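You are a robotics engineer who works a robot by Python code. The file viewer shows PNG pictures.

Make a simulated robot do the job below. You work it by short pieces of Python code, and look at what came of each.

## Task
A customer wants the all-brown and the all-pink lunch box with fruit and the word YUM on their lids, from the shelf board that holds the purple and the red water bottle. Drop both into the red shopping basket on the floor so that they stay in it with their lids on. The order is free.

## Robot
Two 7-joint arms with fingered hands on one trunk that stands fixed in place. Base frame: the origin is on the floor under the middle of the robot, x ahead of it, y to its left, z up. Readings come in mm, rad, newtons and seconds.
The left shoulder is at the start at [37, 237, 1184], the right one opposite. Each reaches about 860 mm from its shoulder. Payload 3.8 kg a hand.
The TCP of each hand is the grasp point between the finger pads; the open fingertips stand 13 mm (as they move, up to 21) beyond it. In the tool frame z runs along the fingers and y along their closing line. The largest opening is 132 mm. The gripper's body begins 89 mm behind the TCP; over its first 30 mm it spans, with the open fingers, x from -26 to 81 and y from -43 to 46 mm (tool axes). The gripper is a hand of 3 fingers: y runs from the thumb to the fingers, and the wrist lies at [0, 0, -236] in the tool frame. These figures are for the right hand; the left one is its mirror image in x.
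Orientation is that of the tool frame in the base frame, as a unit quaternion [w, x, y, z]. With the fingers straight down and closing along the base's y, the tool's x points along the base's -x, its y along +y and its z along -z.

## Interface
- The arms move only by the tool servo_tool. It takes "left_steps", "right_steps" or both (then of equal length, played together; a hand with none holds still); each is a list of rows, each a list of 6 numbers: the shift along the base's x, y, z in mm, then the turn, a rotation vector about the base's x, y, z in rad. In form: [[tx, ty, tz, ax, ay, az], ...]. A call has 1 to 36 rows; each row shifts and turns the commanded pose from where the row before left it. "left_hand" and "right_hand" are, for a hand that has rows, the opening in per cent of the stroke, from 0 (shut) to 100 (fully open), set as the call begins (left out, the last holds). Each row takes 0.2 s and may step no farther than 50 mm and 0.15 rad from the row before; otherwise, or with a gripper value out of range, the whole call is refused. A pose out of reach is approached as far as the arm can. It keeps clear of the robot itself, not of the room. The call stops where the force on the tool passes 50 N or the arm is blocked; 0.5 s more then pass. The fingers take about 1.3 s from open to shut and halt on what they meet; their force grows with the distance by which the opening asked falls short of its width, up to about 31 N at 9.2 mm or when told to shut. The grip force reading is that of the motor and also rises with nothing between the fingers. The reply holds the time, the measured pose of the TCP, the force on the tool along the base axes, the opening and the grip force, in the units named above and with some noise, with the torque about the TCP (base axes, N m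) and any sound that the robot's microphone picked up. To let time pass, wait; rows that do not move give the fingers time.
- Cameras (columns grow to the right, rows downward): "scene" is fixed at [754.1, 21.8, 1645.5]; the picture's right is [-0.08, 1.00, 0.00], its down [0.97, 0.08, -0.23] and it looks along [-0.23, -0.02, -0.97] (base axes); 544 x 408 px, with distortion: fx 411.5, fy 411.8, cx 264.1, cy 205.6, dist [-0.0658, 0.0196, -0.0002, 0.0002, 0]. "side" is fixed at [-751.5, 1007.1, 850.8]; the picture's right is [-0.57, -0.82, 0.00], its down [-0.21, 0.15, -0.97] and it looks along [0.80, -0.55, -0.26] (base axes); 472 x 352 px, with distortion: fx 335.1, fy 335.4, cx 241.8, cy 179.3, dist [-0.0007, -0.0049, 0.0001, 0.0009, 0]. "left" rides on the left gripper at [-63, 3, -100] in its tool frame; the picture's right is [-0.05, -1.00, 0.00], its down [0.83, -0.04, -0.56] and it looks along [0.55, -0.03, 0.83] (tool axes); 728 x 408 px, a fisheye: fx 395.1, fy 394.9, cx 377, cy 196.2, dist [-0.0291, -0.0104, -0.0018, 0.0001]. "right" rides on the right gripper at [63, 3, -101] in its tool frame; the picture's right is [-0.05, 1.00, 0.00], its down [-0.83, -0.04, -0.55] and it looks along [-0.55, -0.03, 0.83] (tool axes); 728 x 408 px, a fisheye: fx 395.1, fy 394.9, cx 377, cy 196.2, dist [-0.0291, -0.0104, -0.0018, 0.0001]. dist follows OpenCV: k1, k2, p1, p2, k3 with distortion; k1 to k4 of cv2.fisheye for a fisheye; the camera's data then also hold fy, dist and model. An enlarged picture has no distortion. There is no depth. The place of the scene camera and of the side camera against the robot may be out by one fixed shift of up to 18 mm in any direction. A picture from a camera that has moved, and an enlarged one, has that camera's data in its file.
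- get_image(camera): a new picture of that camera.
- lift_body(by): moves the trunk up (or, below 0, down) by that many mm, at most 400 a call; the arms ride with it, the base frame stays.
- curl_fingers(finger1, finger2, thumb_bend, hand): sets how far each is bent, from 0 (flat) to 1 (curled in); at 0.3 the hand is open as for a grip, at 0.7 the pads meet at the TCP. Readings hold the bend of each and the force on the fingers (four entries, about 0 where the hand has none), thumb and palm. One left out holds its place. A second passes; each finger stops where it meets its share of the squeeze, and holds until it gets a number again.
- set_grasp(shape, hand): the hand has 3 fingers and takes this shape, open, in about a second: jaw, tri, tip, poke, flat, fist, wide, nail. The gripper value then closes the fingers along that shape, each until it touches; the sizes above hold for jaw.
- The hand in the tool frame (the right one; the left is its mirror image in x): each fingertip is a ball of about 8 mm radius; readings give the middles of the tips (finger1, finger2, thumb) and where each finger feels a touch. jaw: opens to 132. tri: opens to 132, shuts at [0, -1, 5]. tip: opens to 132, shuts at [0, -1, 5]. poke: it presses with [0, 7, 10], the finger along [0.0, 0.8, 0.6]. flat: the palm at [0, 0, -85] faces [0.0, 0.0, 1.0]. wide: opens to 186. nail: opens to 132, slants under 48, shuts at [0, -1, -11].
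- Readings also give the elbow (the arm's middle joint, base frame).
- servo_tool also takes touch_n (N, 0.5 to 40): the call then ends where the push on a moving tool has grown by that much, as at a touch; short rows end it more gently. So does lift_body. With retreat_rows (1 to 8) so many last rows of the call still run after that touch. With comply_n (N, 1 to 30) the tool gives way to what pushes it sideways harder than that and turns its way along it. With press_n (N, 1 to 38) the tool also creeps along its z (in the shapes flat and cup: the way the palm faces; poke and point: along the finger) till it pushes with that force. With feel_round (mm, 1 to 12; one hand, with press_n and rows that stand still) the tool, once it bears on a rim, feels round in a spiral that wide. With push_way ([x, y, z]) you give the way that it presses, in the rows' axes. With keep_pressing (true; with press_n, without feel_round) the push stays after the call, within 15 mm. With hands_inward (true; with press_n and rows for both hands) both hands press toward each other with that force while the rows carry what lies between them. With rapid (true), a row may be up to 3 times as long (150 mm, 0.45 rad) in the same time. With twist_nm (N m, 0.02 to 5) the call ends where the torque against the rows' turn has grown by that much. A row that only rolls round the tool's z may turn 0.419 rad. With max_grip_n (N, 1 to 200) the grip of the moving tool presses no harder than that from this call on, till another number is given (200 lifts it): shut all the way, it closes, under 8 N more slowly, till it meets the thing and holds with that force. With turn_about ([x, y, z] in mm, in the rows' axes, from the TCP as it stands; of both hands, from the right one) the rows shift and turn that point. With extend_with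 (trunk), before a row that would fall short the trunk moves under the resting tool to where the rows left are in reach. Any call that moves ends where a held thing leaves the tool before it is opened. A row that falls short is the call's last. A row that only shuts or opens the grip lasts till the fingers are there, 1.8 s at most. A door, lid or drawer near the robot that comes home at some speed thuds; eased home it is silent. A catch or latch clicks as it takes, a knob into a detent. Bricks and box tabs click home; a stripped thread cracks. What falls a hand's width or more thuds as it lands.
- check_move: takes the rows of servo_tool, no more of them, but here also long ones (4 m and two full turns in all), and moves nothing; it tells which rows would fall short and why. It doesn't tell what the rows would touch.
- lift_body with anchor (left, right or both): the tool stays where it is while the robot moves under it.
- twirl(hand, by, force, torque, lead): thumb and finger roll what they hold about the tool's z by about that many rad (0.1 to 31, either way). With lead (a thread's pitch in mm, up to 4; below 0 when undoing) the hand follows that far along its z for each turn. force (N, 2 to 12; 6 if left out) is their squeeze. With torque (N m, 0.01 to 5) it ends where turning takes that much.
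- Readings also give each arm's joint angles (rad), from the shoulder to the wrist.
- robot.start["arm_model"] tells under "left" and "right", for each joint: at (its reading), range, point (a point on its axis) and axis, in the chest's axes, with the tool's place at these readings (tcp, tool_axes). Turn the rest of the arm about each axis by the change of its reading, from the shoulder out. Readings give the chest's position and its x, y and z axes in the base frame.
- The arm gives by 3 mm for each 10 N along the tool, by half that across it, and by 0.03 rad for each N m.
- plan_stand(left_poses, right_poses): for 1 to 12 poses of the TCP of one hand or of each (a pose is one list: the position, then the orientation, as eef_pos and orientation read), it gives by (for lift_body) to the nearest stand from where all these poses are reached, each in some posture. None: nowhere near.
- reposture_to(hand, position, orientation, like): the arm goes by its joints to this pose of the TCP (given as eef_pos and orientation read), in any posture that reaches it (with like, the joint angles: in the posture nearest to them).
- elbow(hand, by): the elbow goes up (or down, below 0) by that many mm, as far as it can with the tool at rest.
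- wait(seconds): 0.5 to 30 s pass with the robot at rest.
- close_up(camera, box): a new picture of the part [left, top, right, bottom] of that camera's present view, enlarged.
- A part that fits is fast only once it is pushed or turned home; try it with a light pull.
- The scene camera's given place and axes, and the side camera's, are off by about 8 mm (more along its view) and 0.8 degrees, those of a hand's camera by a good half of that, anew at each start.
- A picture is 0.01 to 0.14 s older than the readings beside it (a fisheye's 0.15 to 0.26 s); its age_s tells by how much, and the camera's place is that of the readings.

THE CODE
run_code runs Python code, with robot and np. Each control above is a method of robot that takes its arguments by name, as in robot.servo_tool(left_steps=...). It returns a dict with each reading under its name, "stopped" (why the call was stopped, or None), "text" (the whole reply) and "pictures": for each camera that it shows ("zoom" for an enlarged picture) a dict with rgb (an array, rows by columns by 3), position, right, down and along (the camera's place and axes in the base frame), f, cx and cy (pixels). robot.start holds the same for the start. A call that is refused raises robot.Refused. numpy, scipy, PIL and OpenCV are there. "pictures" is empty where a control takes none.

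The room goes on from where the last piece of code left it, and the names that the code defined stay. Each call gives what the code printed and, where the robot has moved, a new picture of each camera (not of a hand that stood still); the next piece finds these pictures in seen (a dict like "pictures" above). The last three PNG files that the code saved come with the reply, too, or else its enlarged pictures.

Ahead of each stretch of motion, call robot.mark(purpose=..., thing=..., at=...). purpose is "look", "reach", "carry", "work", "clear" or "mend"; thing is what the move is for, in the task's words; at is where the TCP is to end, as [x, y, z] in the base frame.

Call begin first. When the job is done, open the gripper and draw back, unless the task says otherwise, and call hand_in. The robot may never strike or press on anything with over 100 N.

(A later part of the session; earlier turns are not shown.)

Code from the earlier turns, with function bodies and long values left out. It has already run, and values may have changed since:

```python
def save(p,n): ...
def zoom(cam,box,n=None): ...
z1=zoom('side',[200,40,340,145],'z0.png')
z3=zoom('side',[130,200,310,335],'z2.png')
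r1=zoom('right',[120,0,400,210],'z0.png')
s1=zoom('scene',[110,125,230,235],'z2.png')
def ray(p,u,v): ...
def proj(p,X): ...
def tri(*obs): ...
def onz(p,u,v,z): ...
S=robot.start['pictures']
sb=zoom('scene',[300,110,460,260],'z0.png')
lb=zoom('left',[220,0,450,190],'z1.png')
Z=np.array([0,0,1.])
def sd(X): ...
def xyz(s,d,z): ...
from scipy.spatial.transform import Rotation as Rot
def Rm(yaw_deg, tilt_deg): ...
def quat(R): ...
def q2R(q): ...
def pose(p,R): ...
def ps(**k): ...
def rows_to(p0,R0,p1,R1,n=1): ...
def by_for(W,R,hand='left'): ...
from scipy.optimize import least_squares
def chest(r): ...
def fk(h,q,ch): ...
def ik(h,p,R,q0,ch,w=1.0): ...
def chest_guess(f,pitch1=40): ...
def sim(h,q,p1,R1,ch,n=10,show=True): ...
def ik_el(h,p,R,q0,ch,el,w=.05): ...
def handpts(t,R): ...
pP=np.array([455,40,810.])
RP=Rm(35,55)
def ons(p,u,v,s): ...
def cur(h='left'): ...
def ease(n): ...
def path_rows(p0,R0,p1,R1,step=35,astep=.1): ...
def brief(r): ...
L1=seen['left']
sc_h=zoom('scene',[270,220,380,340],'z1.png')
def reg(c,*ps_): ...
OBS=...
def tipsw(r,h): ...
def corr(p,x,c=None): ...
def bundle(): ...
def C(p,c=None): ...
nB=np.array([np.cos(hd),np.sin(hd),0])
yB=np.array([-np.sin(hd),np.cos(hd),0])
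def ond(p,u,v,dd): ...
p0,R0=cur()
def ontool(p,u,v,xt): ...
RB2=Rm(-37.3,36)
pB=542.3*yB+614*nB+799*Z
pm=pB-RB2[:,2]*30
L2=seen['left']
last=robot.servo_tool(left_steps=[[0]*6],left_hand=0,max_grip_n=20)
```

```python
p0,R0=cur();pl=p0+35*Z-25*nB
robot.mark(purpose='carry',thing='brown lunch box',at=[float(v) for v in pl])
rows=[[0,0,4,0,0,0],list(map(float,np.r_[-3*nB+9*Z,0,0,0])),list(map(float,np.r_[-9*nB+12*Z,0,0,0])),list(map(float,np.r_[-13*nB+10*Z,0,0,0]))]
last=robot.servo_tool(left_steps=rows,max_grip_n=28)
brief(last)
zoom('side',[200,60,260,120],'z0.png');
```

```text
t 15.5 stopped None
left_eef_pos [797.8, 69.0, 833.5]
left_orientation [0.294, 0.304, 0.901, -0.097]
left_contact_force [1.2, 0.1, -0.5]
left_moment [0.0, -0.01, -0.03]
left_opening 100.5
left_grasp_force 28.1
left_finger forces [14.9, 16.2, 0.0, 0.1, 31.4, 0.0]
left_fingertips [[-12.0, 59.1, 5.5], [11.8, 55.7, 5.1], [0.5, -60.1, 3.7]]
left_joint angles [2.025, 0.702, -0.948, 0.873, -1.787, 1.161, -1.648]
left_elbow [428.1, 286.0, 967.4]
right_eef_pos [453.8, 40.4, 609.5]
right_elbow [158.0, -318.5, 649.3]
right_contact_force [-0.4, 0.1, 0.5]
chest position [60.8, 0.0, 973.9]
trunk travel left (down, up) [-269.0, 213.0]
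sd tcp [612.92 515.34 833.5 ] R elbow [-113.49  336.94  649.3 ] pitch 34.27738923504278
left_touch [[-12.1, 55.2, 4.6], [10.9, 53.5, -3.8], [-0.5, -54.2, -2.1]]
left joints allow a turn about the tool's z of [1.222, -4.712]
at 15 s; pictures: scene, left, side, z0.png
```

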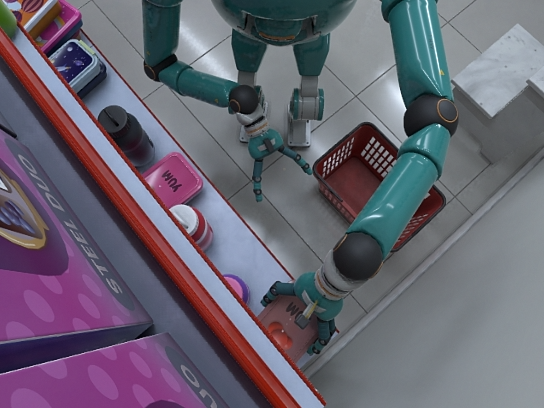

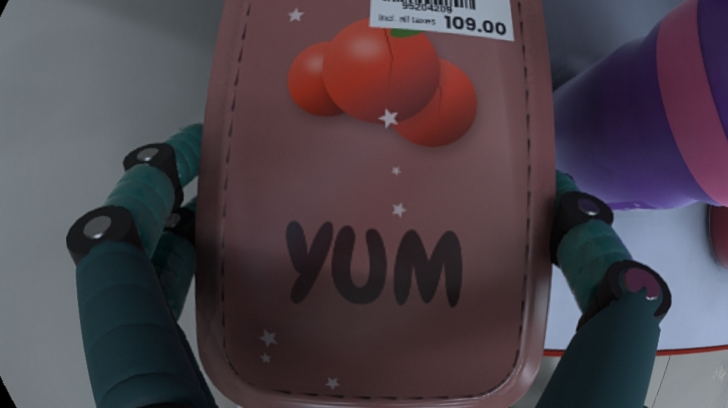

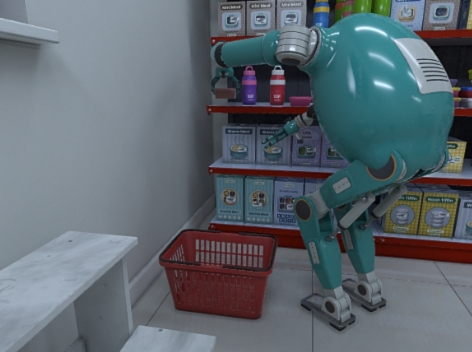

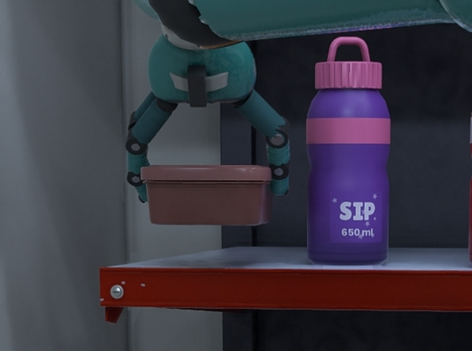

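```python
for uv in [(330,108),(232,220),(228,268),(432,472),(478,472),(580,385),(378,100)]: print('floor L',sd(onz(C(lb),*uv,6)))
for uv in [(175,143),(120,195),(212,137),(345,272),(342,302),(285,350)]: print('floor S',sd(onz(C(sb),*uv,6)))
for uv in [(290,55),(105,275),(115,335),(410,600),(470,605),(650,455),(345,58)]: print('rim in L',sd(onz(C(lb),*uv,228)))
for uv in [(122,283),(335,309)]: print('base',sd(onz(C(z3),*uv,0)))
qn=np.array(last['left_joint angles']);chn=chest(last);p0,R0=cur()
def chest_at(by):
    f=(-by-200)/200
    return np.array([60.7+60*f,0,973.9-200*f]),Rot.from_rotvec([0,np.radians(34.3+20*f),0]).as_matrix()
for name,yaw,tilt,tcp in [('length',45,36,xyz(555,-53,50)),('across',-45,14,xyz(570,-70,80))]:
    print(name)
    q=sim('left',qn,xyz(590,310,845),Rm(-37.3,36),chn,2)
    pa=np.r_[tcp[:2],560]
    q=sim('left',q,pa,Rm(yaw,36),chn,6)
    for by in (-300,-400):
        q,e=ik('left',pa+Z*(by+200),Rm(yaw,36),q,chest_at(by));print(by,q,e)
    q=sim('left',q,tcp,Rm(yaw,tilt),chest_at(-400),4)
    print(ps(left_poses=[pose(tcp,Rm(yaw,tilt))]))
```

```text
floor L [669.22  17.19   6.  ]
floor L [ 667.35 -122.77    6.  ]
floor L [ 641.47 -159.69    6.  ]
floor L [ 354.84 -158.79    6.  ]
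floor L [ 321.2  -121.46    6.  ]
floor L [320.43  22.89   6.  ]
floor L [644.41  54.31   6.  ]
floor S [ 322.15 -104.07    6.  ]
floor S [329.63  18.5    6.  ]
floor S [ 352.26 -154.94    6.  ]
floor S [ 640.64 -159.77    6.  ]
floor S [ 670.74 -123.44    6.  ]
floor S [667.93  -6.94   6.  ]
rim in L [704.7   57.93 228.  ]
rim in L [ 702.24 -163.2   228.  ]
rim in L [ 668.56 -195.52  228.  ]
rim in L [ 333.82 -190.4   228.  ]
rim in L [ 292.18 -152.19  228.  ]
rim in L [296.13  64.85 228.  ]
rim in L [677.2   85.69 228.  ]
base [ 656.54 -162.84    0.  ]
base [ 327.4  -156.93    0.  ]
length
1 [ 1.85  1.05 -0.89  1.45 -1.77  1.21 -1.42] 0 elbow [384. 404. 958.] [557. -14. 958.] wrist [ 583.  275. 1031.]
2 [ 1.7   1.37 -0.81  1.82 -1.66  1.16 -1.34] 0 elbow [314. 484. 974.] [ 565. -120.  974.] wrist [ 571.  172. 1036.]
1 [ 1.52  1.54 -0.82  2.09 -1.87  1.07 -0.94] 0 elbow [266. 518. 980.] [ 554. -178.  980.] wrist [533. 120. 989.]
2 [ 1.35  1.66 -0.84  2.29 -2.13  1.04 -0.52] 0 elbow [229. 535. 989.] [ 540. -217.  989.] wrist [498.  75. 941.]
3 [ 1.17  1.72 -0.88  2.42 -2.41  1.09 -0.13] 0 elbow [206. 544. 991.] [ 530. -239.  991.] wrist [468.  37. 894.]
4 [ 1.    1.72 -0.94  2.48 -2.66  1.19  0.21] 0 elbow [194. 548. 980.] [ 525. -251.  980.] wrist [443.   4. 846.]
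5 [ 0.85  1.68 -1.    2.47 -2.84  1.3   0.49] 0 elbow [183. 552. 958.] [ 520. -261.  958.] wrist [426. -25. 799.]
6 [ 0.56  1.59 -0.81  2.39 -2.84  1.37  0.61] 14 elbow [157. 556. 925.] [ 504. -283.  925.] wrist [427. -45. 761.]
-300 [ 0.45  1.65 -0.56  2.45 -2.84  1.38  0.64] 22.09146618533465
-400 [ 0.31  1.73 -0.3   2.49 -2.84  1.37  0.71] 30.922056134815946
1 [ 0.81  1.6  -0.85  2.29 -2.84  1.31  0.68] 32 elbow [226. 550. 695.] [ 549. -229.  695.] wrist [459. -16. 505.]
2 [ 2.01  1.07 -2.55  1.99 -2.84  1.26  1.54] 38 elbow [414. 414. 654.] [585.  -0. 654.] wrist [426.   1. 401.]
3 [ 1.83  0.86 -2.55  1.66 -2.84  1.17  1.66] 35 elbow [401. 372. 583.] [546.  21. 583.] wrist [416. -10. 316.]
4 [ 1.63  0.68 -2.55  1.26 -2.84  1.02  1.72] 26 elbow [359. 338. 518.] [493.  15. 518.] wrist [411. -25. 233.]
by: -200.0
across
1 [ 1.85  1.05 -0.89  1.45 -1.77  1.21 -1.42] 0 elbow [384. 404. 958.] [557. -14. 958.] wrist [ 583.  275. 1031.]
2 [ 1.7   1.37 -0.81  1.82 -1.66  1.16 -1.34] 0 elbow [314. 484. 974.] [ 565. -120.  974.] wrist [ 571.  172. 1036.]
1 [ 1.5   1.58 -0.82  1.99 -1.61  0.95 -1.4 ] 0 elbow [255. 523. 986.] [ 550. -190.  986.] wrist [571. 109. 989.]
2 [ 1.33  1.79 -0.9   2.1  -1.54  0.68 -1.52] 0 elbow [ 201.  542. 1017.] [ 525. -241. 1017.] wrist [571.  45. 941.]
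3 [ 1.2   1.94 -1.04  2.15 -1.42  0.4  -1.75] 0 elbow [ 167.  544. 1047.] [ 503. -267. 1047.] wrist [571. -19. 894.]
4 [ 1.22  2.01 -1.33  2.14 -1.01  0.2  -2.33] 0 elbow [ 150.  544. 1057.] [ 491. -278. 1057.] wrist [570. -82. 846.]
5 [ 2.25  2.07 -2.55  2.03 -0.63  0.23 -2.98] 1 elbow [ 118.  553. 1031.] [ 474. -308. 1031.] wrist [ 570. -145.  799.]
6 [ 2.16  2.13 -2.55  2.02 -0.73  0.24 -2.98] 39 elbow [  97.  552. 1034.] [ 459. -322. 1034.] wrist [ 558. -184.  788.]
-300 [ 2.37  2.33 -2.55  2.02 -0.86  0.35 -2.98] 29.0959447349544
-400 [ 2.62  2.55 -2.55  2.   -1.01  0.49 -2.98] 14.537830021850276
1 [ 2.29  2.1  -2.55  2.02 -0.78  0.05 -2.98] 35 elbow [183. 553. 810.] [ 521. -261.  810.] wrist [ 565. -155.  534.]
2 [ 1.93  1.63 -2.55  1.75 -1.59 -0.43 -1.93] 0 elbow [302. 528. 739.] [ 586. -160.  739.] wrist [ 570. -164.  441.]
3 [ 1.77  1.39 -2.48  1.54 -1.41 -0.44 -1.94] 0 elbow [334. 498. 673.] [ 588. -116.  673.] wrist [ 570. -146.  376.]
4 [ 1.63  1.16 -2.43  1.27 -1.39 -0.39 -1.81] 0 elbow [341. 461. 605.] [567. -85. 605.] wrist [ 570. -127.  309.]
by: -200.0
at 15 s; pictures: scene, side
```

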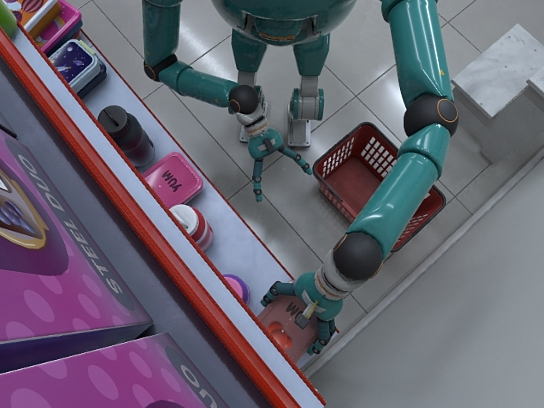

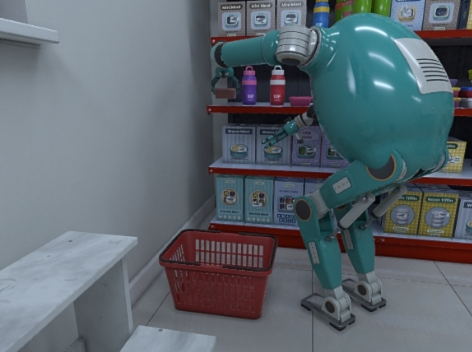

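```python
def chest_at(by):
    b=-by
    x=np.interp(b,[0,50,100,200,300,400],[-6,15,32,60.7,90,120]);pt=np.interp(b,[0,50,100,200,300,400],[10.5,19,25,34.3,42,49])
    return np.array([x,0,1173.8+by]),Rot.from_rotvec([0,np.radians(pt),0]).as_matrix()
q=np.array([0.363, 0.201, -0.649, 1.963, 0.056, -1.021, -1.318])
for by in range(-25,-401,-25):
    q,e=ik('right',pP+Z*by,RP,q,chest_at(by));P=fk('right',q,chest_at(by))[2]
    if by%100==0: print(by,q,P[3],sd(P[3])[1])
def family(h,p,R,ch,q0):
    out=[]
    for q3 in np.arange(-.4,-2.5,-.3):
        def f(q):
            t,Rt,P=fk(h,q,ch);return np.r_[t-p,300*Rot.from_matrix(Rt@R.T).as_rotvec(),100*(q[2]-q3)]
        s=least_squares(f,np.r_[q0[:2],q3,q0[3:]]);q=s.x
        print('  ',q,round(np.linalg.norm(s.fun)),fk(h,q,ch)[2][3].round())
tc=xyz(577,-51,68);Rc=Rm(-45,20)
print('final');family('left',tc,Rc,chest_at(-400),np.array([1.2,1,-1.5,1.2,-1.4,-.5,-1.8]))
print('above -400');family('left',tc+Z*270,Rc,chest_at(-400),np.array([1.2,1,-1.5,1.2,-1.4,-.5,-1.8]))
print('above -200');family('left',tc+Z*470,Rc,chest_at(-200),np.array([1.2,1,-1.5,1.2,-1.4,-.5,-1.8]))
```

```text
-100 [ 0.49  0.2  -0.6   2.08 -0.02 -1.07 -1.35] [ 101.24 -273.52  743.84] 264.9947638706979
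-200 [ 0.57  0.19 -0.59  2.16 -0.08 -1.1  -1.38] [ 100.26 -268.71  636.5 ] 260.90063017442725
-300 [ 0.61  0.19 -0.59  2.24 -0.14 -1.11 -1.41] [  98.47 -264.79  532.78] 256.8593436221901
-400 [ 0.64  0.18 -0.6   2.3  -0.2  -1.1  -1.43] [  95.52 -261.63  432.6 ] 252.54528347834048
final
   [ 0.56  0.94 -0.4   1.12 -1.58  0.48 -2.8 ] 0 [140. 479. 532.]
   [ 0.65  1.06 -0.7   1.12 -1.3   0.33 -2.85] 0 [169. 495. 551.]
   [ 0.78  1.14 -1.    1.13 -0.87  0.21 -3.09] 0 [200. 501. 566.]
   [ 0.93  1.19 -1.3   1.13 -0.06  0.15 -3.72] 0 [230. 501. 577.]
   [ 1.08  1.2  -1.6   1.13 -2.38 -0.19 -1.25] 0 [258. 495. 584.]
   [ 1.24  1.19 -1.9   1.13 -1.95 -0.29 -1.52] 0 [286. 485. 587.]
   [ 1.39  1.13 -2.2   1.13 -1.68 -0.41 -1.61] 0 [314. 468. 587.]
   [ 1.51  1.04 -2.5   1.12 -1.48 -0.55 -1.61] 0 [340. 444. 583.]
above -400
   [-0.3   2.44 -0.41  2.03 -1.47 -0.52 -1.75] 1 [348. 464. 855.]
   [ 0.28  2.12 -0.7   2.07 -1.72 -0.12 -1.73] 0 [258. 527. 853.]
   [ 0.63  2.07 -1.    2.08  1.08  0.04 -4.59] 0 [238. 536. 847.]
   [ 0.96  2.05 -1.3   2.09 -0.5   0.02 -3.06] 0 [226. 541. 843.]
   [ 1.28  2.04 -1.6   2.09 -1.23  0.06 -2.37] 0 [216. 545. 839.]
   [ 1.6   2.05 -1.9   2.09 -1.4   0.1  -2.23] 0 [206. 548. 835.]
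   [ 1.93  2.07 -2.2   2.08 -1.49  0.15 -2.19] 0 [193. 550. 829.]
   [ 2.29  2.13 -2.5   2.06 -1.57  0.24 -2.18] 0 [170. 553. 817.]
above -200
   [ 0.11  1.8  -0.4   1.92 -1.42  0.35 -2.15] 0 [141. 559. 997.]
   [ 0.37  1.84 -0.7   1.94 -1.37  0.29 -2.18] 0 [ 154.  555. 1006.]
   [ 0.64  1.86 -1.    1.95 -1.35  0.26 -2.19] 0 [ 161.  553. 1011.]
   [ 0.92  1.87 -1.3   1.96 -1.33  0.24 -2.21] 0 [ 166.  552. 1014.]
   [ 1.21  1.87 -1.6   1.96 -1.32  0.23 -2.23] 0 [ 170.  550. 1017.]
   [ 1.49  1.87 -1.9   1.96 -1.31  0.21 -2.25] 0 [ 174.  549. 1020.]
   [ 1.77  1.86 -2.2   1.95 -1.28  0.19 -2.28] 0 [ 179.  547. 1023.]
   [ 2.04  1.84 -2.5   1.94 -1.21  0.16 -2.35] 0 [ 187.  544. 1027.]
at 15 s; pictures: none, as the robot has not moved
```

```python
from scipy.interpolate import PchipInterpolator,CubicSpline
from scipy.spatial.transform import Slerp
def curve(wps,step=38,astep=.1):
    P=np.array([w[0] for w in wps]);Rs=Rot.from_matrix([w[1] for w in wps])
    seg=np.maximum(np.linalg.norm(np.diff(P,axis=0),axis=1)/step,(Rs[1:]*Rs[:-1].inv()).magnitude()/astep)
    u=np.r_[0,np.cumsum(seg)];f=PchipInterpolator(u,P);sl=Slerp(u,Rs)
    n=int(np.ceil(u[-1]))+2
    v=np.ones(n);v[0]=v[-1]=.35;v[1]=v[-2]=.7
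    t=np.clip(np.r_[0,np.cumsum(v)]/v.sum()*u[-1],0,u[-1])
    PP=f(t);RR_=sl(t)
    rows=[list(map(float,np.r_[PP[i+1]-PP[i],(RR_[i+1]*RR_[i].inv()).as_rotvec()])) for i in range(n)]
    return rows,PP,RR_.as_matrix()
def simrows(PP,RRs,q,ch,box=None,every=2):
    for i in range(1,len(PP)):
        qn_,e=ik('left',PP[i],RRs[i],q,ch);dq=abs(qn_-q).max();q=qn_
        if i%every==0 or i==len(PP)-1:
            P=fk('left',q,ch)[2];s=''
            if box is not None:
                B=sd(PP[i]+box@RRs[i].T);s=f'box dmax {B[:,1].max():.0f} zmin {B[:,2].min():.0f}'
            print(i,sd(PP[i]).round(),q,f'e{e:.0f} dq{dq:.2f}','el',P[3].round(),s)
    return q
pg=np.array([818.6,55.4,797.7]);Rg=q2R([0.294,0.305,0.901,-0.098])
boxB=np.array([(y*yB+n*nB+z*Z-pg)@Rg for y in (487,598) for n in (543,712) for z in (761,811)])
wps=[cur(),(xyz(596,380,850),Rm(-38,35)),(xyz(592,265,790),Rm(-40,32)),(xyz(588,130,560),Rm(-43,26)),(xyz(580,-10,390),Rm(-45,21)),(xyz(577,-51,320),Rm(-45,20))]
rows,PP,RRs=curve(wps,42)
print(len(rows),np.abs(np.linalg.norm(np.array(rows)[:,:3],axis=1)).max())
q=simrows(PP,RRs,qn,chn,boxB)
for by in (-250,-300,-350,-400):
    q,e=ik('left',PP[-1]+Z*(by+200),RRs[-1],q,chest_at(by));print(by,q,e)
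print(robot.check_move(left_steps=rows)['text'])
```

```text
22 43.96332308097238
2 [606. 471. 845.] [ 1.96  0.87 -0.93  1.17 -1.78  1.21 -1.52] e0 dq0.18 el [413. 344. 965.] box dmax 573 zmin 807
4 [597. 390. 850.] [ 1.84  1.11 -0.87  1.53 -1.73  1.24 -1.41] e0 dq0.16 el [373. 420. 965.] box dmax 492 zmin 811
6 [593. 311. 825.] [ 1.69  1.34 -0.83  1.77 -1.65  1.19 -1.41] e0 dq0.11 el [321. 478. 966.] box dmax 413 zmin 784
8 [592. 249. 774.] [ 1.5   1.51 -0.83  1.92 -1.61  1.04 -1.46] e0 dq0.09 el [271. 515. 970.] box dmax 350 zmin 729
10 [590. 205. 705.] [ 1.34  1.58 -0.88  1.97 -1.65  0.87 -1.51] e0 dq0.09 el [243. 530. 967.] box dmax 306 zmin 658
12 [589. 168. 627.] [ 1.19  1.57 -0.95  1.95 -1.73  0.71 -1.57] e0 dq0.08 el [230. 535. 949.] box dmax 267 zmin 576
14 [588. 125. 553.] [ 1.06  1.54 -1.03  1.87 -1.79  0.58 -1.65] e0 dq0.07 el [220. 538. 927.] box dmax 224 zmin 500
16 [585.  72. 489.] [ 0.95  1.51 -1.09  1.78 -1.79  0.44 -1.76] e0 dq0.07 el [206. 540. 908.] box dmax 170 zmin 433
18 [582.  17. 426.] [ 0.85  1.44 -1.15  1.64 -1.69  0.32 -1.97] e0 dq0.12 el [194. 539. 882.] box dmax 114 zmin 367
20 [579. -30. 358.] [ 0.72  1.3  -1.08  1.4  -1.44  0.28 -2.37] e0 dq0.23 el [174. 528. 832.] box dmax 67 zmin 297
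22 [577. -51. 320.] [ 0.64  1.17 -0.97  1.23 -1.31  0.32 -2.62] e0 dq0.09 el [158. 513. 796.] box dmax 45 zmin 258
-250 [ 0.65  1.21 -0.96  1.28 -1.32  0.29 -2.61] 0.0010768497750357601
-300 [ 0.66  1.24 -0.94  1.32 -1.33  0.25 -2.59] 0.0009987328034999016
-350 [ 0.67  1.27 -0.92  1.36 -1.33  0.22 -2.58] 0.0009124172739054891
-400 [ 0.68  1.3  -0.91  1.39 -1.34  0.18 -2.57] 0.0008146340889820453
every row is in reach
left fingertips at the last pose, as now bent (base frame): [[425.0, 479.0, 320.0], [406.0, 492.0, 312.0], [332.0, 403.0, 317.0]]
at 15 s; pictures: scene, side
```

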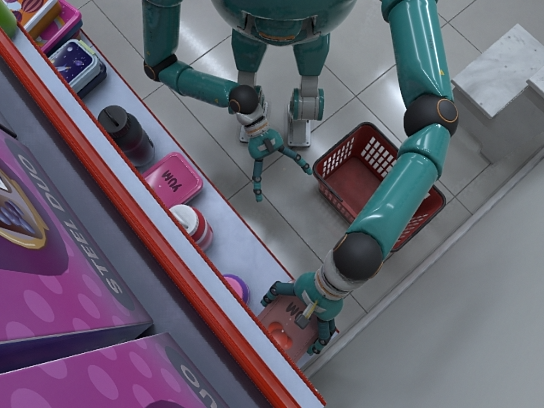

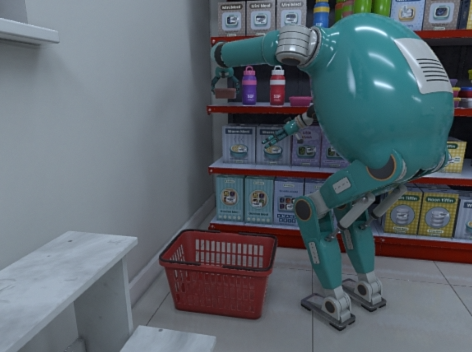

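```python
robot.mark(purpose='carry',thing='brown lunch box',at=[float(v) for v in PP[-1]])
last=robot.servo_tool(left_steps=rows)
brief(last)
zoom('side',[130,150,310,335],'z0.png');
```

```text
t 20.4 stopped None
left_eef_pos [371.8, 446.7, 321.3]
left_orientation [0.157, 0.378, 0.91, -0.067]
left_contact_force [0.3, -0.2, -0.8]
left_moment [0.0, -0.02, 0.0]
left_opening 100.2
left_grasp_force 27.7
left_finger forces [14.7, 15.6, 0.0, 0.0, 30.6, 0.0]
left_fingertips [[-12.0, 59.1, 5.5], [11.8, 55.7, 5.1], [0.5, -60.1, 3.7]]
left_joint angles [0.646, 1.175, -0.983, 1.227, -1.295, 0.333, -2.637]
left_elbow [160.6, 512.8, 798.0]
right_eef_pos [453.7, 40.6, 609.7]
right_elbow [155.8, -319.2, 653.0]
right_contact_force [-0.3, 0.1, 0.4]
chest position [59.4, -0.2, 974.8]
trunk travel left (down, up) [-269.0, 213.0]
sd tcp [578.77 -52.96 321.3 ] R elbow [-115.54  335.88  653.  ] pitch 34.17344578552772
left_touch [[-11.8, 54.7, 4.3], [11.2, 54.3, -4.3], [-0.3, -55.3, -1.9]]
left joints allow a turn about the tool's z of [0.349, -6.283]
at 20 s; pictures: scene, left, side, z0.png
```

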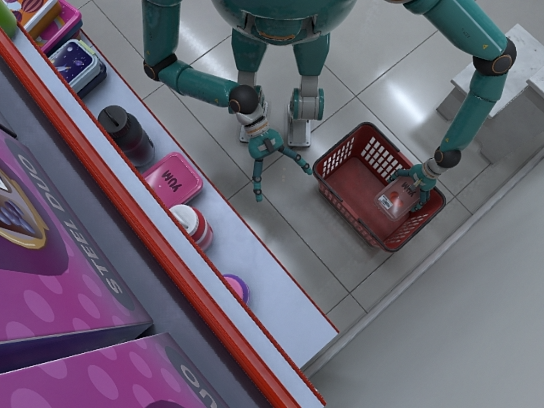

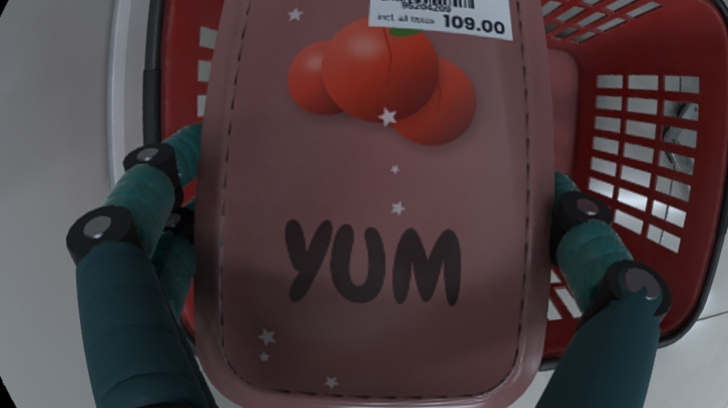

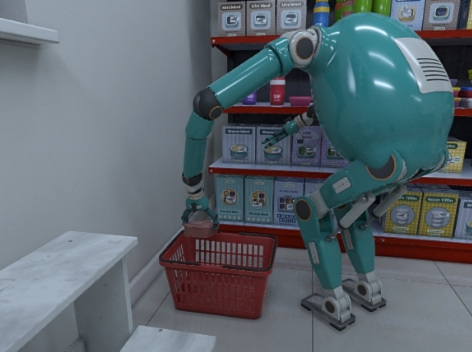

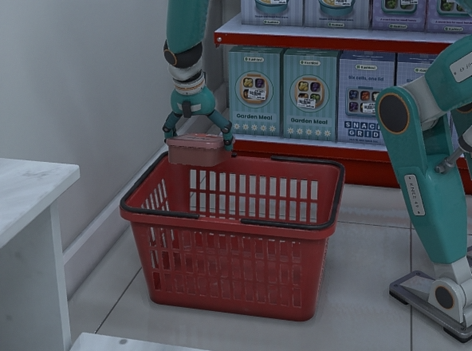

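```python
L3=C(seen['left'],'left')
e=[sd(onz(L3,*uv,z)) for uv,z in [((160,100),232),((166,10),232),((578,120),6),((660,345),232),((712,300),232)]]
print(np.array(e))
assert e[0][0]>690
p0,R0=cur()
robot.mark(purpose='carry',thing='brown lunch box',at=[float(p0[0]),float(p0[1]),70.])
last=robot.lift_body(by=-110)
brief(last);print(last['right_joint angles'])
```

```text
[[ 703.39  -22.44  232.  ]
 [ 702.63   32.07  232.  ]
 [ 325.58  -26.44    6.  ]
 [ 325.23 -199.13  232.  ]
 [ 264.77 -162.34  232.  ]]
t 22.3 stopped None
left_eef_pos [373.0, 445.7, 211.1]
left_orientation [0.16, 0.38, 0.909, -0.065]
left_contact_force [-0.3, 1.6, -1.1]
left_moment [-0.01, -0.02, 0.01]
left_opening 100.2
left_grasp_force 28.0
left_finger forces [14.7, 15.6, 0.1, 0.1, 30.5, 0.0]
left_fingertips [[-12.0, 59.1, 5.5], [11.8, 55.7, 5.1], [0.5, -60.1, 3.7]]
left_joint angles [0.555, 1.173, -0.733, 1.302, -1.487, 0.368, -2.557]
left_elbow [151.9, 518.8, 683.9]
right_eef_pos [455.1, 39.8, 501.1]
right_elbow [178.9, -325.6, 538.9]
right_contact_force [-0.5, 0.1, -0.1]
chest position [86.7, 0.4, 864.0]
trunk travel left (down, up) [-159.0, 323.0]
sd tcp [578.91 -51.41 211.1 ] R elbow [-103.73  356.74  538.9 ] pitch 40.745480984899594
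left_touch [[-12.1, 54.9, 4.6], [11.0, 54.4, -3.7], [-0.2, -54.9, -2.4]]
[0.803, 0.45, -0.796, 2.241, -0.161, -1.159, -1.009]
at 22 s; pictures: scene, right, left, side
```

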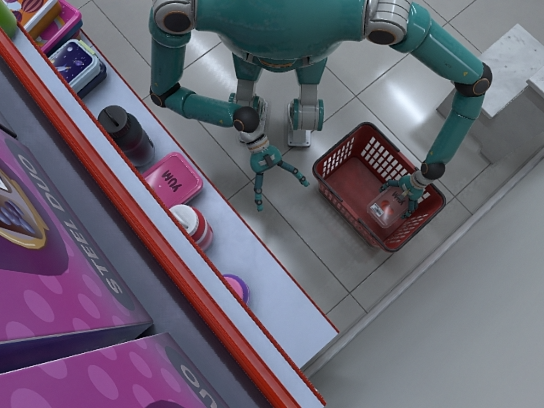

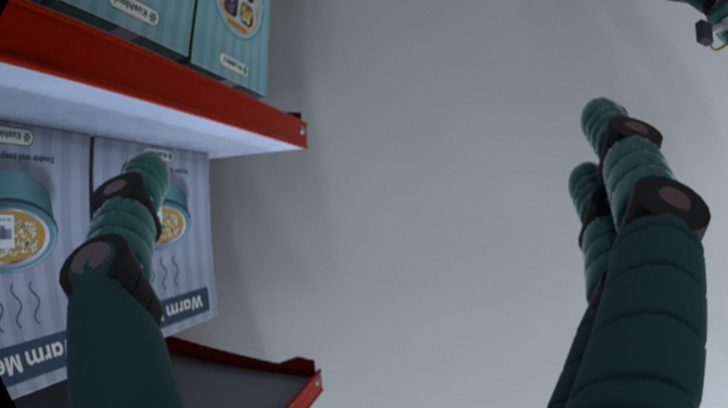

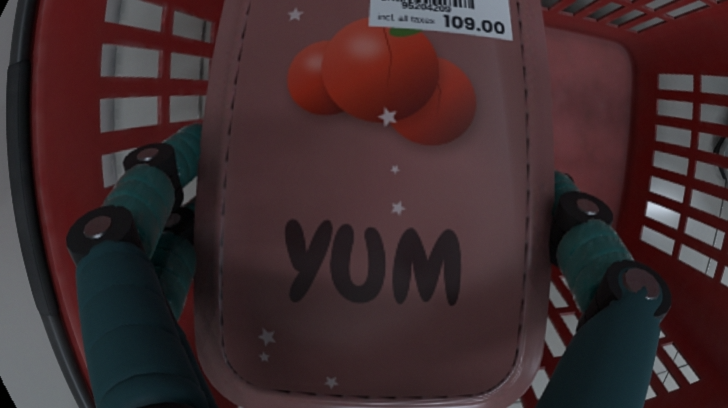

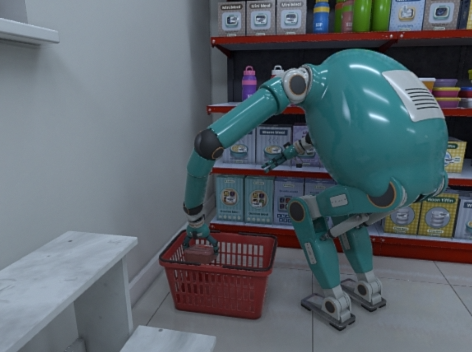

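```python
last=robot.lift_body(by=-90)
print(last['stopped'],last['left_eef_pos'],last['left_contact_force'],sd(last['right_elbow']))
if last['stopped'] is None:
    Rc=Rm(-45,24)
    print('lowest',(boxB@Rc.T)[:,2].min(),sd(xyz(580,-53,0)+boxB@Rc.T).max(0))
    pc=xyz(580,-53,78)
    last=robot.servo_tool(left_steps=path_rows(*cur(),pc,Rc,25))
    print(last['stopped'],last['left_eef_pos'],last['left_contact_force'])
    if last['stopped'] is None:
        last=robot.servo_tool(left_steps=[[0,0,-3,0,0,0]]*9,touch_n=2.5)
brief(last)
zoom('scene',[300,110,460,260],'z0.png');zoom('side',[130,200,310,335],'z1.png');
```

```text
None [373.7, 446.5, 122.1] [0.3, 0.5, -1.8] [-100.97  364.02  434.8 ]
lowest -56.23209684454228 [635.94  44.04  28.41]
None [371.6, 447.6, 75.9] [0.4, 0.1, -0.9]
t 27.3 stopped None
left_eef_pos [369.5, 446.9, 56.4]
left_orientation [0.187, 0.37, 0.906, -0.08]
left_contact_force [-0.8, 0.0, 0.7]
left_moment [-0.04, -0.09, -0.08]
left_opening 100.2
left_grasp_force 27.9
left_finger forces [14.6, 16.2, 0.0, 0.0, 30.2, 0.1]
left_fingertips [[-12.0, 59.1, 5.5], [11.8, 55.7, 5.1], [0.5, -60.1, 3.7]]
left_joint angles [0.497, 0.784, -0.147, 1.025, -1.592, 0.621, -3.03]
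left_elbow [119.5, 453.6, 501.8]
right_eef_pos [455.1, 41.0, 409.3]
right_elbow [182.1, -325.1, 431.0]
right_contact_force [1.3, 0.2, -0.5]
chest position [117.3, 0.0, 764.8]
trunk travel left (down, up) [-69.0, 413.0]
sd tcp [577.28 -54.73  56.4 ] R elbow [-101.12  358.64  431.  ] pitch 46.18673787965901
left_touch [[-11.7, 55.8, 4.5], [11.3, 53.8, -3.9], [0.1, -55.3, -1.7]]
left joints allow a turn about the tool's z of [0.0, -6.109]
at 27 s; pictures: scene, right, left, side, z0.png, z1.png
```

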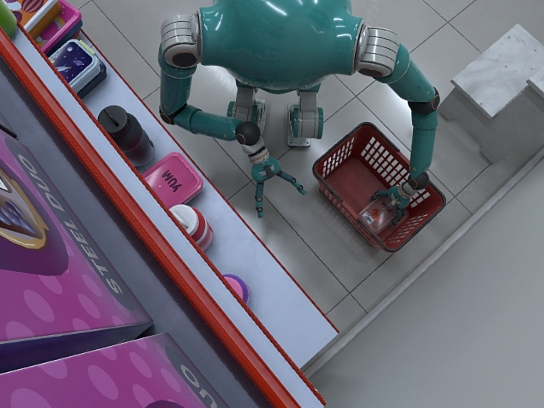

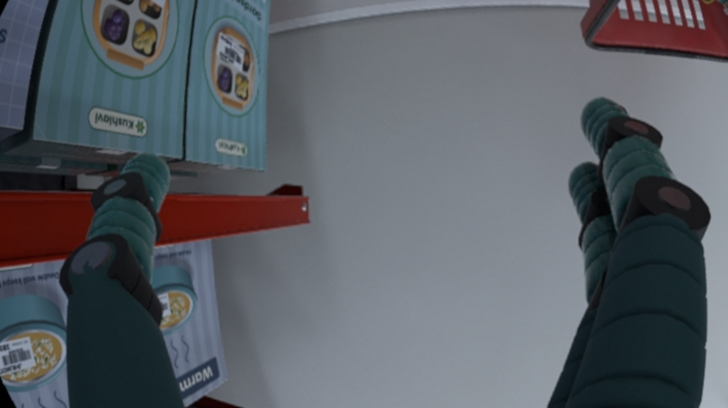

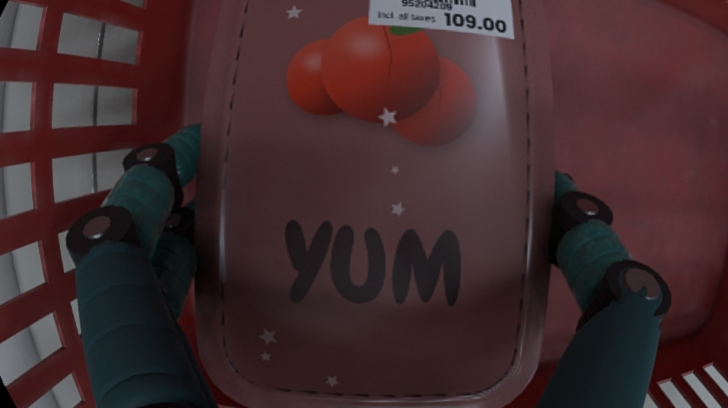

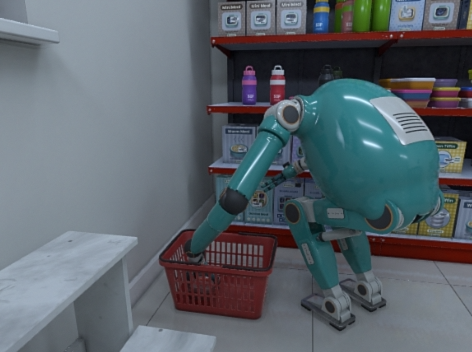

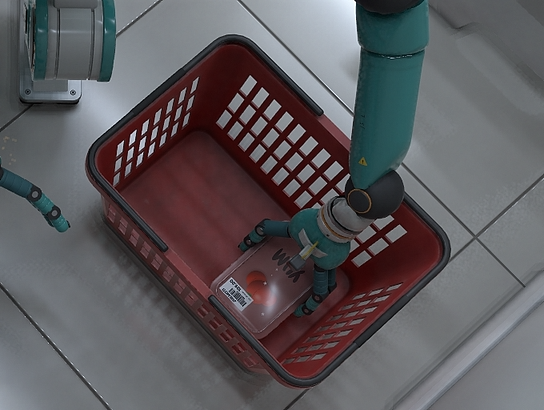

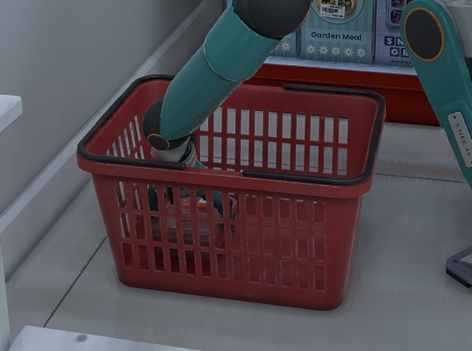

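```python
print(last['text'][-600:])
p0,R0=cur()
robot.mark(purpose='clear',thing='brown lunch box',at=[float(p0[0]),float(p0[1]),330.])
last=robot.servo_tool(left_steps=[[0]*6],left_hand=100)
brief(last);print([l for l in last['text'].split('\n') if 'sound' in l or 'hear' in l])
zoom('scene',[300,110,460,260],'z0.png');
```

```text
ce: [1.3, 0.2, -0.5]
right_moment: [0.01, 0.0, 0.0]
right_opening: 131.8
right_grasp_force: 0.1
right_shape: jaw
right_bend: [0.3, 0.3, 0.3]
right_finger forces: [0.0, 0.0, 0.0, 0.1, 0.0, 0.0]
right_fingertips: [[11.5, 73.9, 4.7], [-12.2, 73.7, 5.2], [-0.5, -75.0, 4.1]]
right_joint angles: [0.829, 0.449, -0.813, 2.321, -0.227, -1.211, -1.025]
right_elbow: [182.1, -325.1, 431.0]
left joints allow a turn about the tool's z of: [0.0, -6.109]
trunk travel left (down, up): [-69.0, 413.0]
chest position: [117.3, 0.0, 764.8]
chest axes: [[0.6923, 0.0, -0.7216], [0.0, 1.0, 0.0], [0.7216, 0.0, 0.6923]]
t 28.7 stopped None
left_eef_pos [369.3, 446.9, 56.1]
left_orientation [0.187, 0.37, 0.906, -0.078]
left_contact_force [-0.3, -0.7, 0.3]
left_moment [-0.01, -0.01, 0.0]
left_opening 131.7
left_grasp_force 0.1
left_finger forces [0.0, 0.1, 0.0, 0.0, 0.0, 0.1]
left_fingertips [[-12.4, 74.3, 4.9], [12.3, 75.0, 5.7], [0.5, -75.9, 4.0]]
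left_joint angles [0.499, 0.785, -0.15, 1.025, -1.595, 0.621, -3.023]
left_elbow [119.5, 453.6, 501.8]
right_eef_pos [455.1, 41.0, 409.2]
right_elbow [182.1, -325.1, 431.0]
right_contact_force [0.5, -0.3, 0.4]
chest position [117.3, 0.0, 764.8]
trunk travel left (down, up) [-69.0, 413.0]
sd tcp [577.14 -54.87  56.1 ] R elbow [-101.12  358.64  431.  ] pitch 46.18673787965901
left_mean force [-0.05, -0.09, -0.16]
right_mean force [0.15, 0.12, -0.09]
left joints allow a turn about the tool's z of [0.0, -6.109]
[]
at 29 s; pictures: scene, left, side, z0.png
```

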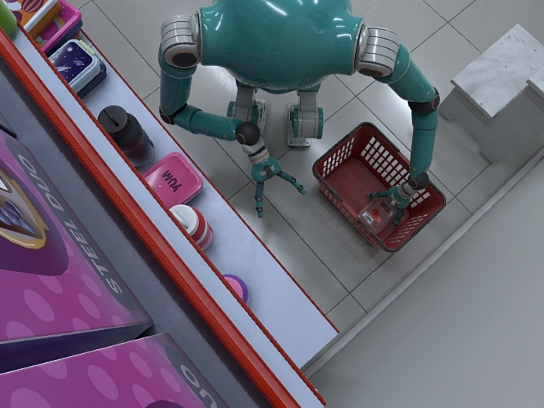

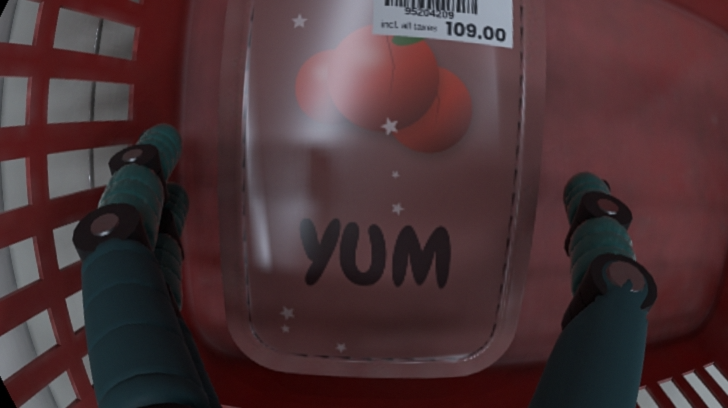

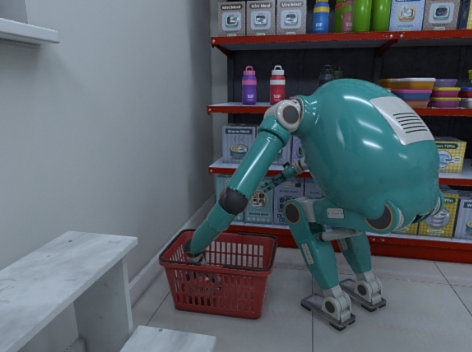

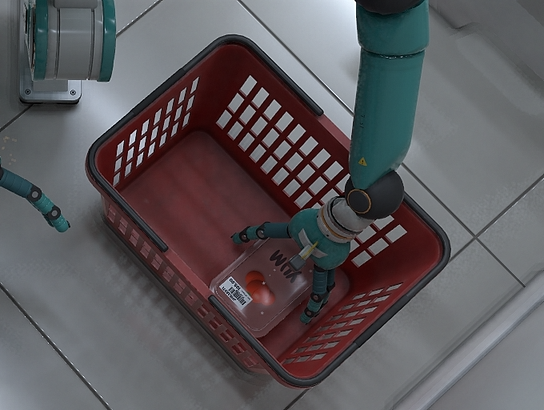

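```python
last=robot.lift_body(by=209)
brief(last)
zoom('scene',[300,110,460,260],'z0.png')
print('red top',sd(tri((C(S['right']),316,323),(C(z1),262,87))[0]))
print('purple top',sd(tri((C(S['right']),443,398),(C(z1),167,89))[0]))
for uv in [(600,487),(530,530),(670,535),(248,190),(215,255),(222,115)]: print(sd(onz(C(r1),*uv,765)))
for uv in [(216,110),(160,155)]: print('black',sd(onz(C(s1),*uv,765)))
```

```text
t 31.9 stopped None
left_eef_pos [452.5, 447.5, 334.9]
left_orientation [0.272, 0.376, 0.885, -0.04]
left_contact_force [-0.2, 0.4, 0.7]
left_moment [0.02, -0.02, 0.03]
left_opening 131.7
left_grasp_force 0.2
left_finger forces [0.0, 0.0, 0.0, 0.0, 0.0, 0.0]
left_fingertips [[-12.4, 74.3, 4.9], [12.3, 75.0, 5.7], [0.5, -75.9, 4.0]]
left_joint angles [0.51, 0.794, -0.188, 1.005, -1.585, 0.609, -3.011]
left_elbow [119.2, 453.4, 723.8]
right_eef_pos [455.0, 39.8, 618.0]
right_elbow [183.2, -337.3, 670.9]
right_contact_force [-0.8, 0.2, -0.7]
chest position [59.8, 0.4, 981.7]
trunk travel left (down, up) [-278.0, 204.0]
sd tcp [636.4    3.54 334.9 ] R elbow [-108.97  368.05  670.9 ] pitch 33.77961995058778
the left hand was carried 83.0 mm aside 
red top [349.74 549.44 959.46]
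purple top [498.44 572.09 957.27]
[325.99 523.97 765.  ]
[314.32 566.49 765.  ]
[369.3  521.01 765.  ]
[141.08 516.67 765.  ]
[141.14 548.6  765.  ]
[122.83 499.27 765.  ]
black [137.02 508.38 765.  ]
black [138.37 552.06 765.  ]
at 32 s; pictures: scene, right, left, side, z0.png
```

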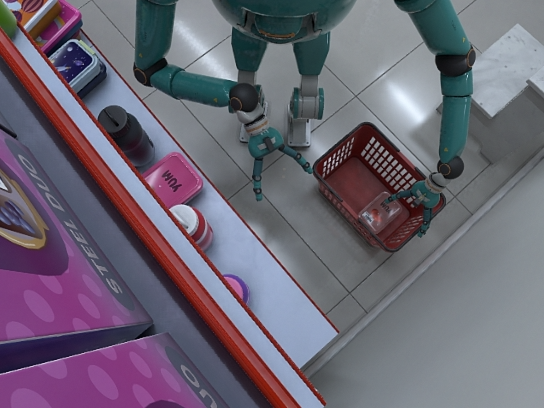

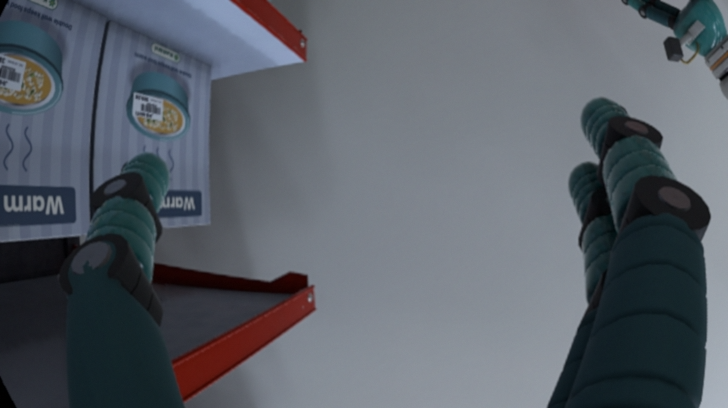

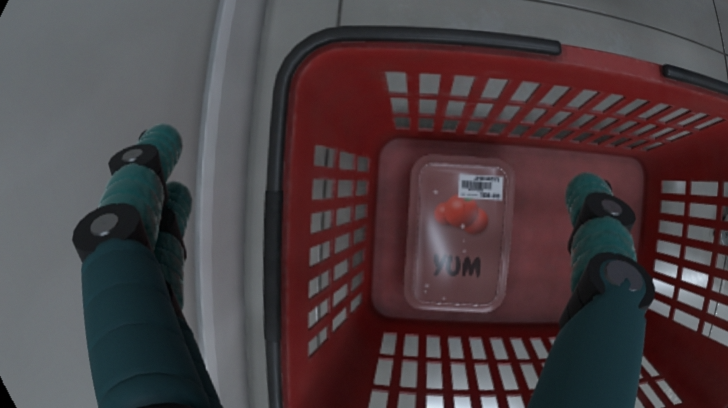

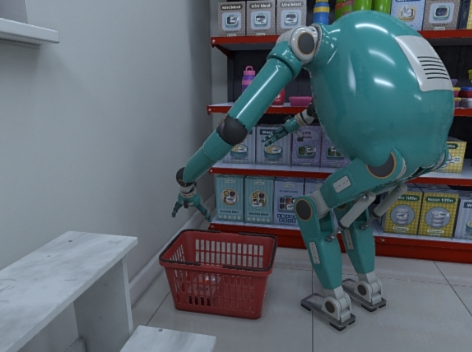

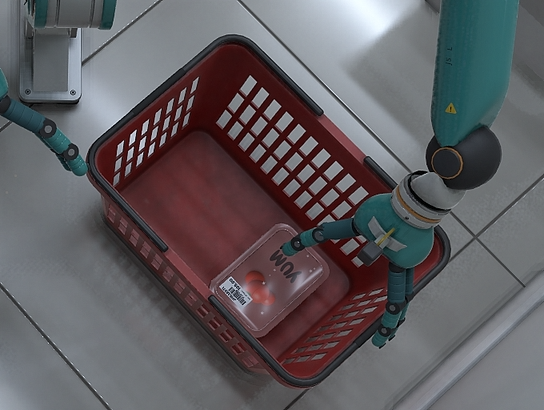

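```python
L4=C(seen['left'],'left')
print('brown in basket',np.array([sd(onz(L4,*uv,48)) for uv in [(412,175),(404,290),(514,180),(506,290),(460,155),(455,313)]]))
print('floor',np.array([sd(onz(L4,*uv,4)) for uv in [(378,160),(372,290),(645,175),(520,146),(470,324)]]))
print('handle ends',sd(onz(L4,559,47,232)),sd(onz(L4,664,70,232)))
qn=np.array(last['left_joint angles']);chn=chest(last)
RK=Rm(-45,20);pK=xyz(230,512,792.5);pK0=pK-RK[:,2]*95
print(sd(pK0))
wps=[cur(),(xyz(600,110,540),Rm(-42,32)),(xyz(540,230,790),Rm(-42,28)),(xyz(400,330,890),Rm(-44,24)),(xyz(260,430,895),Rm(-45,21)),(pK0,RK)]
rows,PP,RRs=curve(wps,44)
print(len(rows),np.abs(np.linalg.norm(np.array(rows)[:,:3],axis=1)).max())
hand=np.array([(x,y,z) for x in (-22,22) for y in (-84,84) for z in (13,-30)]+[(-81,0,-100),(70,0,-110)],float)
q=simrows(PP,RRs,qn,chn,hand)
q=sim('left',q,pK,RK,chn,2)
print(robot.check_move(left_steps=rows+rows_to(pK0,RK,pK,RK,3))['text'])
```

```text
brown in basket [[ 631.51   11.36   48.  ]
 [ 631.4  -111.27   48.  ]
 [ 523.37   13.5    48.  ]
 [ 520.48 -105.02   48.  ]
 [ 582.85   35.36   48.  ]
 [ 573.99 -133.81   48.  ]]
floor [[ 672.58   26.79    4.  ]
 [ 670.33 -127.26    4.  ]
 [ 326.69   34.96    4.  ]
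 [ 507.37   54.47    4.  ]
 [ 548.62 -162.37    4.  ]]
handle ends [539.93  95.16 232.  ] [455.97  94.61 232.  ]
[230.   479.51 881.77]
24 46.37630501262499
2 [630.  25. 374.] [ 0.46  0.88 -0.22  1.22 -1.71  0.62 -2.72] e0 dq0.18 el [112. 474. 743.] box dmax 52 zmin 343
4 [618.  64. 450.] [ 0.43  0.99 -0.19  1.52 -1.87  0.73 -2.33] e0 dq0.17 el [112. 499. 772.] box dmax 93 zmin 422
6 [603. 102. 525.] [ 0.46  1.08 -0.14  1.74 -1.91  0.88 -2.06] e0 dq0.13 el [125. 514. 795.] box dmax 132 zmin 501
8 [589. 139. 603.] [ 0.55  1.16 -0.11  1.91 -1.93  1.04 -1.83] e0 dq0.11 el [153. 523. 820.] box dmax 169 zmin 581
10 [576. 176. 686.] [ 0.75  1.23 -0.12  2.02 -1.88  1.24 -1.64] e0 dq0.11 el [196. 523. 845.] box dmax 206 zmin 663
12 [556. 212. 759.] [ 1.02  1.23 -0.18  2.06 -1.83  1.44 -1.48] e0 dq0.14 el [249. 507. 867.] box dmax 242 zmin 737
14 [518. 249. 818.] [ 1.31  1.15 -0.29  2.07 -1.8   1.62 -1.31] e0 dq0.15 el [306. 474. 885.] box dmax 278 zmin 796
16 [456. 292. 870.] [ 1.6   0.99 -0.43  2.06 -1.78  1.8  -1.1 ] e0 dq0.14 el [368. 414. 910.] box dmax 322 zmin 848
18 [388. 338. 891.] [ 1.8   0.79 -0.56  2.   -1.82  1.88 -0.94] e0 dq0.10 el [409. 340. 930.] box dmax 372 zmin 870
20 [316. 385. 894.] [ 1.93  0.57 -0.69  1.88 -1.88  1.9  -0.82] e0 dq0.11 el [428. 262. 946.] box dmax 422 zmin 874
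22 [251. 441. 894.] [ 2.05  0.36 -0.78  1.65 -1.94  1.86 -0.8 ] e0 dq0.13 el [426. 184. 965.] box dmax 481 zmin 874
24 [230. 480. 882.] [ 2.1   0.26 -0.83  1.45 -1.99  1.79 -0.86] e0 dq0.07 el [419. 147. 971.] box dmax 521 zmin 862
1 [ 2.04  0.23 -0.89  1.41 -2.04  1.71 -0.89] 0 elbow [416. 144. 948.] [396. 192. 948.] wrist [ 230.  415. 1059.]
2 [ 1.99  0.2  -0.94  1.34 -2.1   1.62 -0.93] 0 elbow [411. 138. 927.] [388. 193. 927.] wrist [ 230.  431. 1015.]
every row is in reach
left fingertips at the last pose, as now bent (base frame): [[587.0, -155.0, 793.0], [571.0, -139.0, 785.0], [472.0, -253.0, 790.0]]
at 32 s; pictures: scene, side
```

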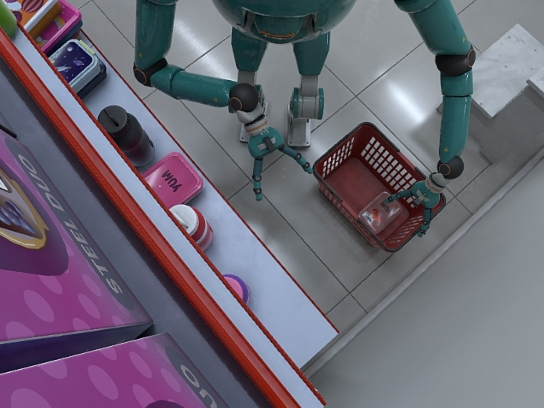

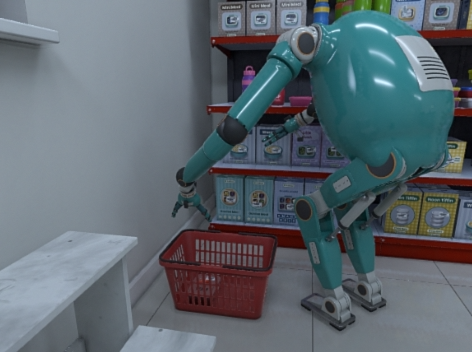

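```python
robot.mark(purpose='reach',thing='pink lunch box',at=[float(v) for v in pK0])
last=robot.servo_tool(left_steps=rows,left_hand=94)
brief(last)
L5=seen['left'];l5=zoom('left',[200,0,540,260],'z0.png');reg('left',L5,l5)
```

```text
t 37.1 stopped None
left_eef_pos [502.1, -176.7, 883.3]
left_orientation [0.162, 0.377, 0.909, -0.067]
left_contact_force [0.3, -0.5, -0.3]
left_moment [0.01, 0.01, 0.01]
left_opening 123.5
left_grasp_force 0.2
left_finger forces [0.0, 0.1, 0.0, 0.0, 0.1, 0.0]
left_fingertips [[-12.3, 70.0, 5.9], [12.3, 69.4, 4.8], [0.0, -72.0, 4.2]]
left_joint angles [2.199, 0.335, -0.97, 1.456, -1.843, 1.676, -0.817]
left_elbow [421.1, 160.8, 1001.3]
right_eef_pos [455.7, 41.1, 619.0]
right_elbow [182.7, -332.7, 667.0]
right_contact_force [-0.1, 0.7, -0.2]
chest position [59.0, 0.7, 979.6]
trunk travel left (down, up) [-278.0, 204.0]
sd tcp [230.09 479.98 883.3 ] R elbow [-106.07  364.44  667.  ] pitch 33.91069280354109
left joints allow a turn about the tool's z of [2.094, -4.014]
at 37 s; pictures: scene, left, side, z0.png
```

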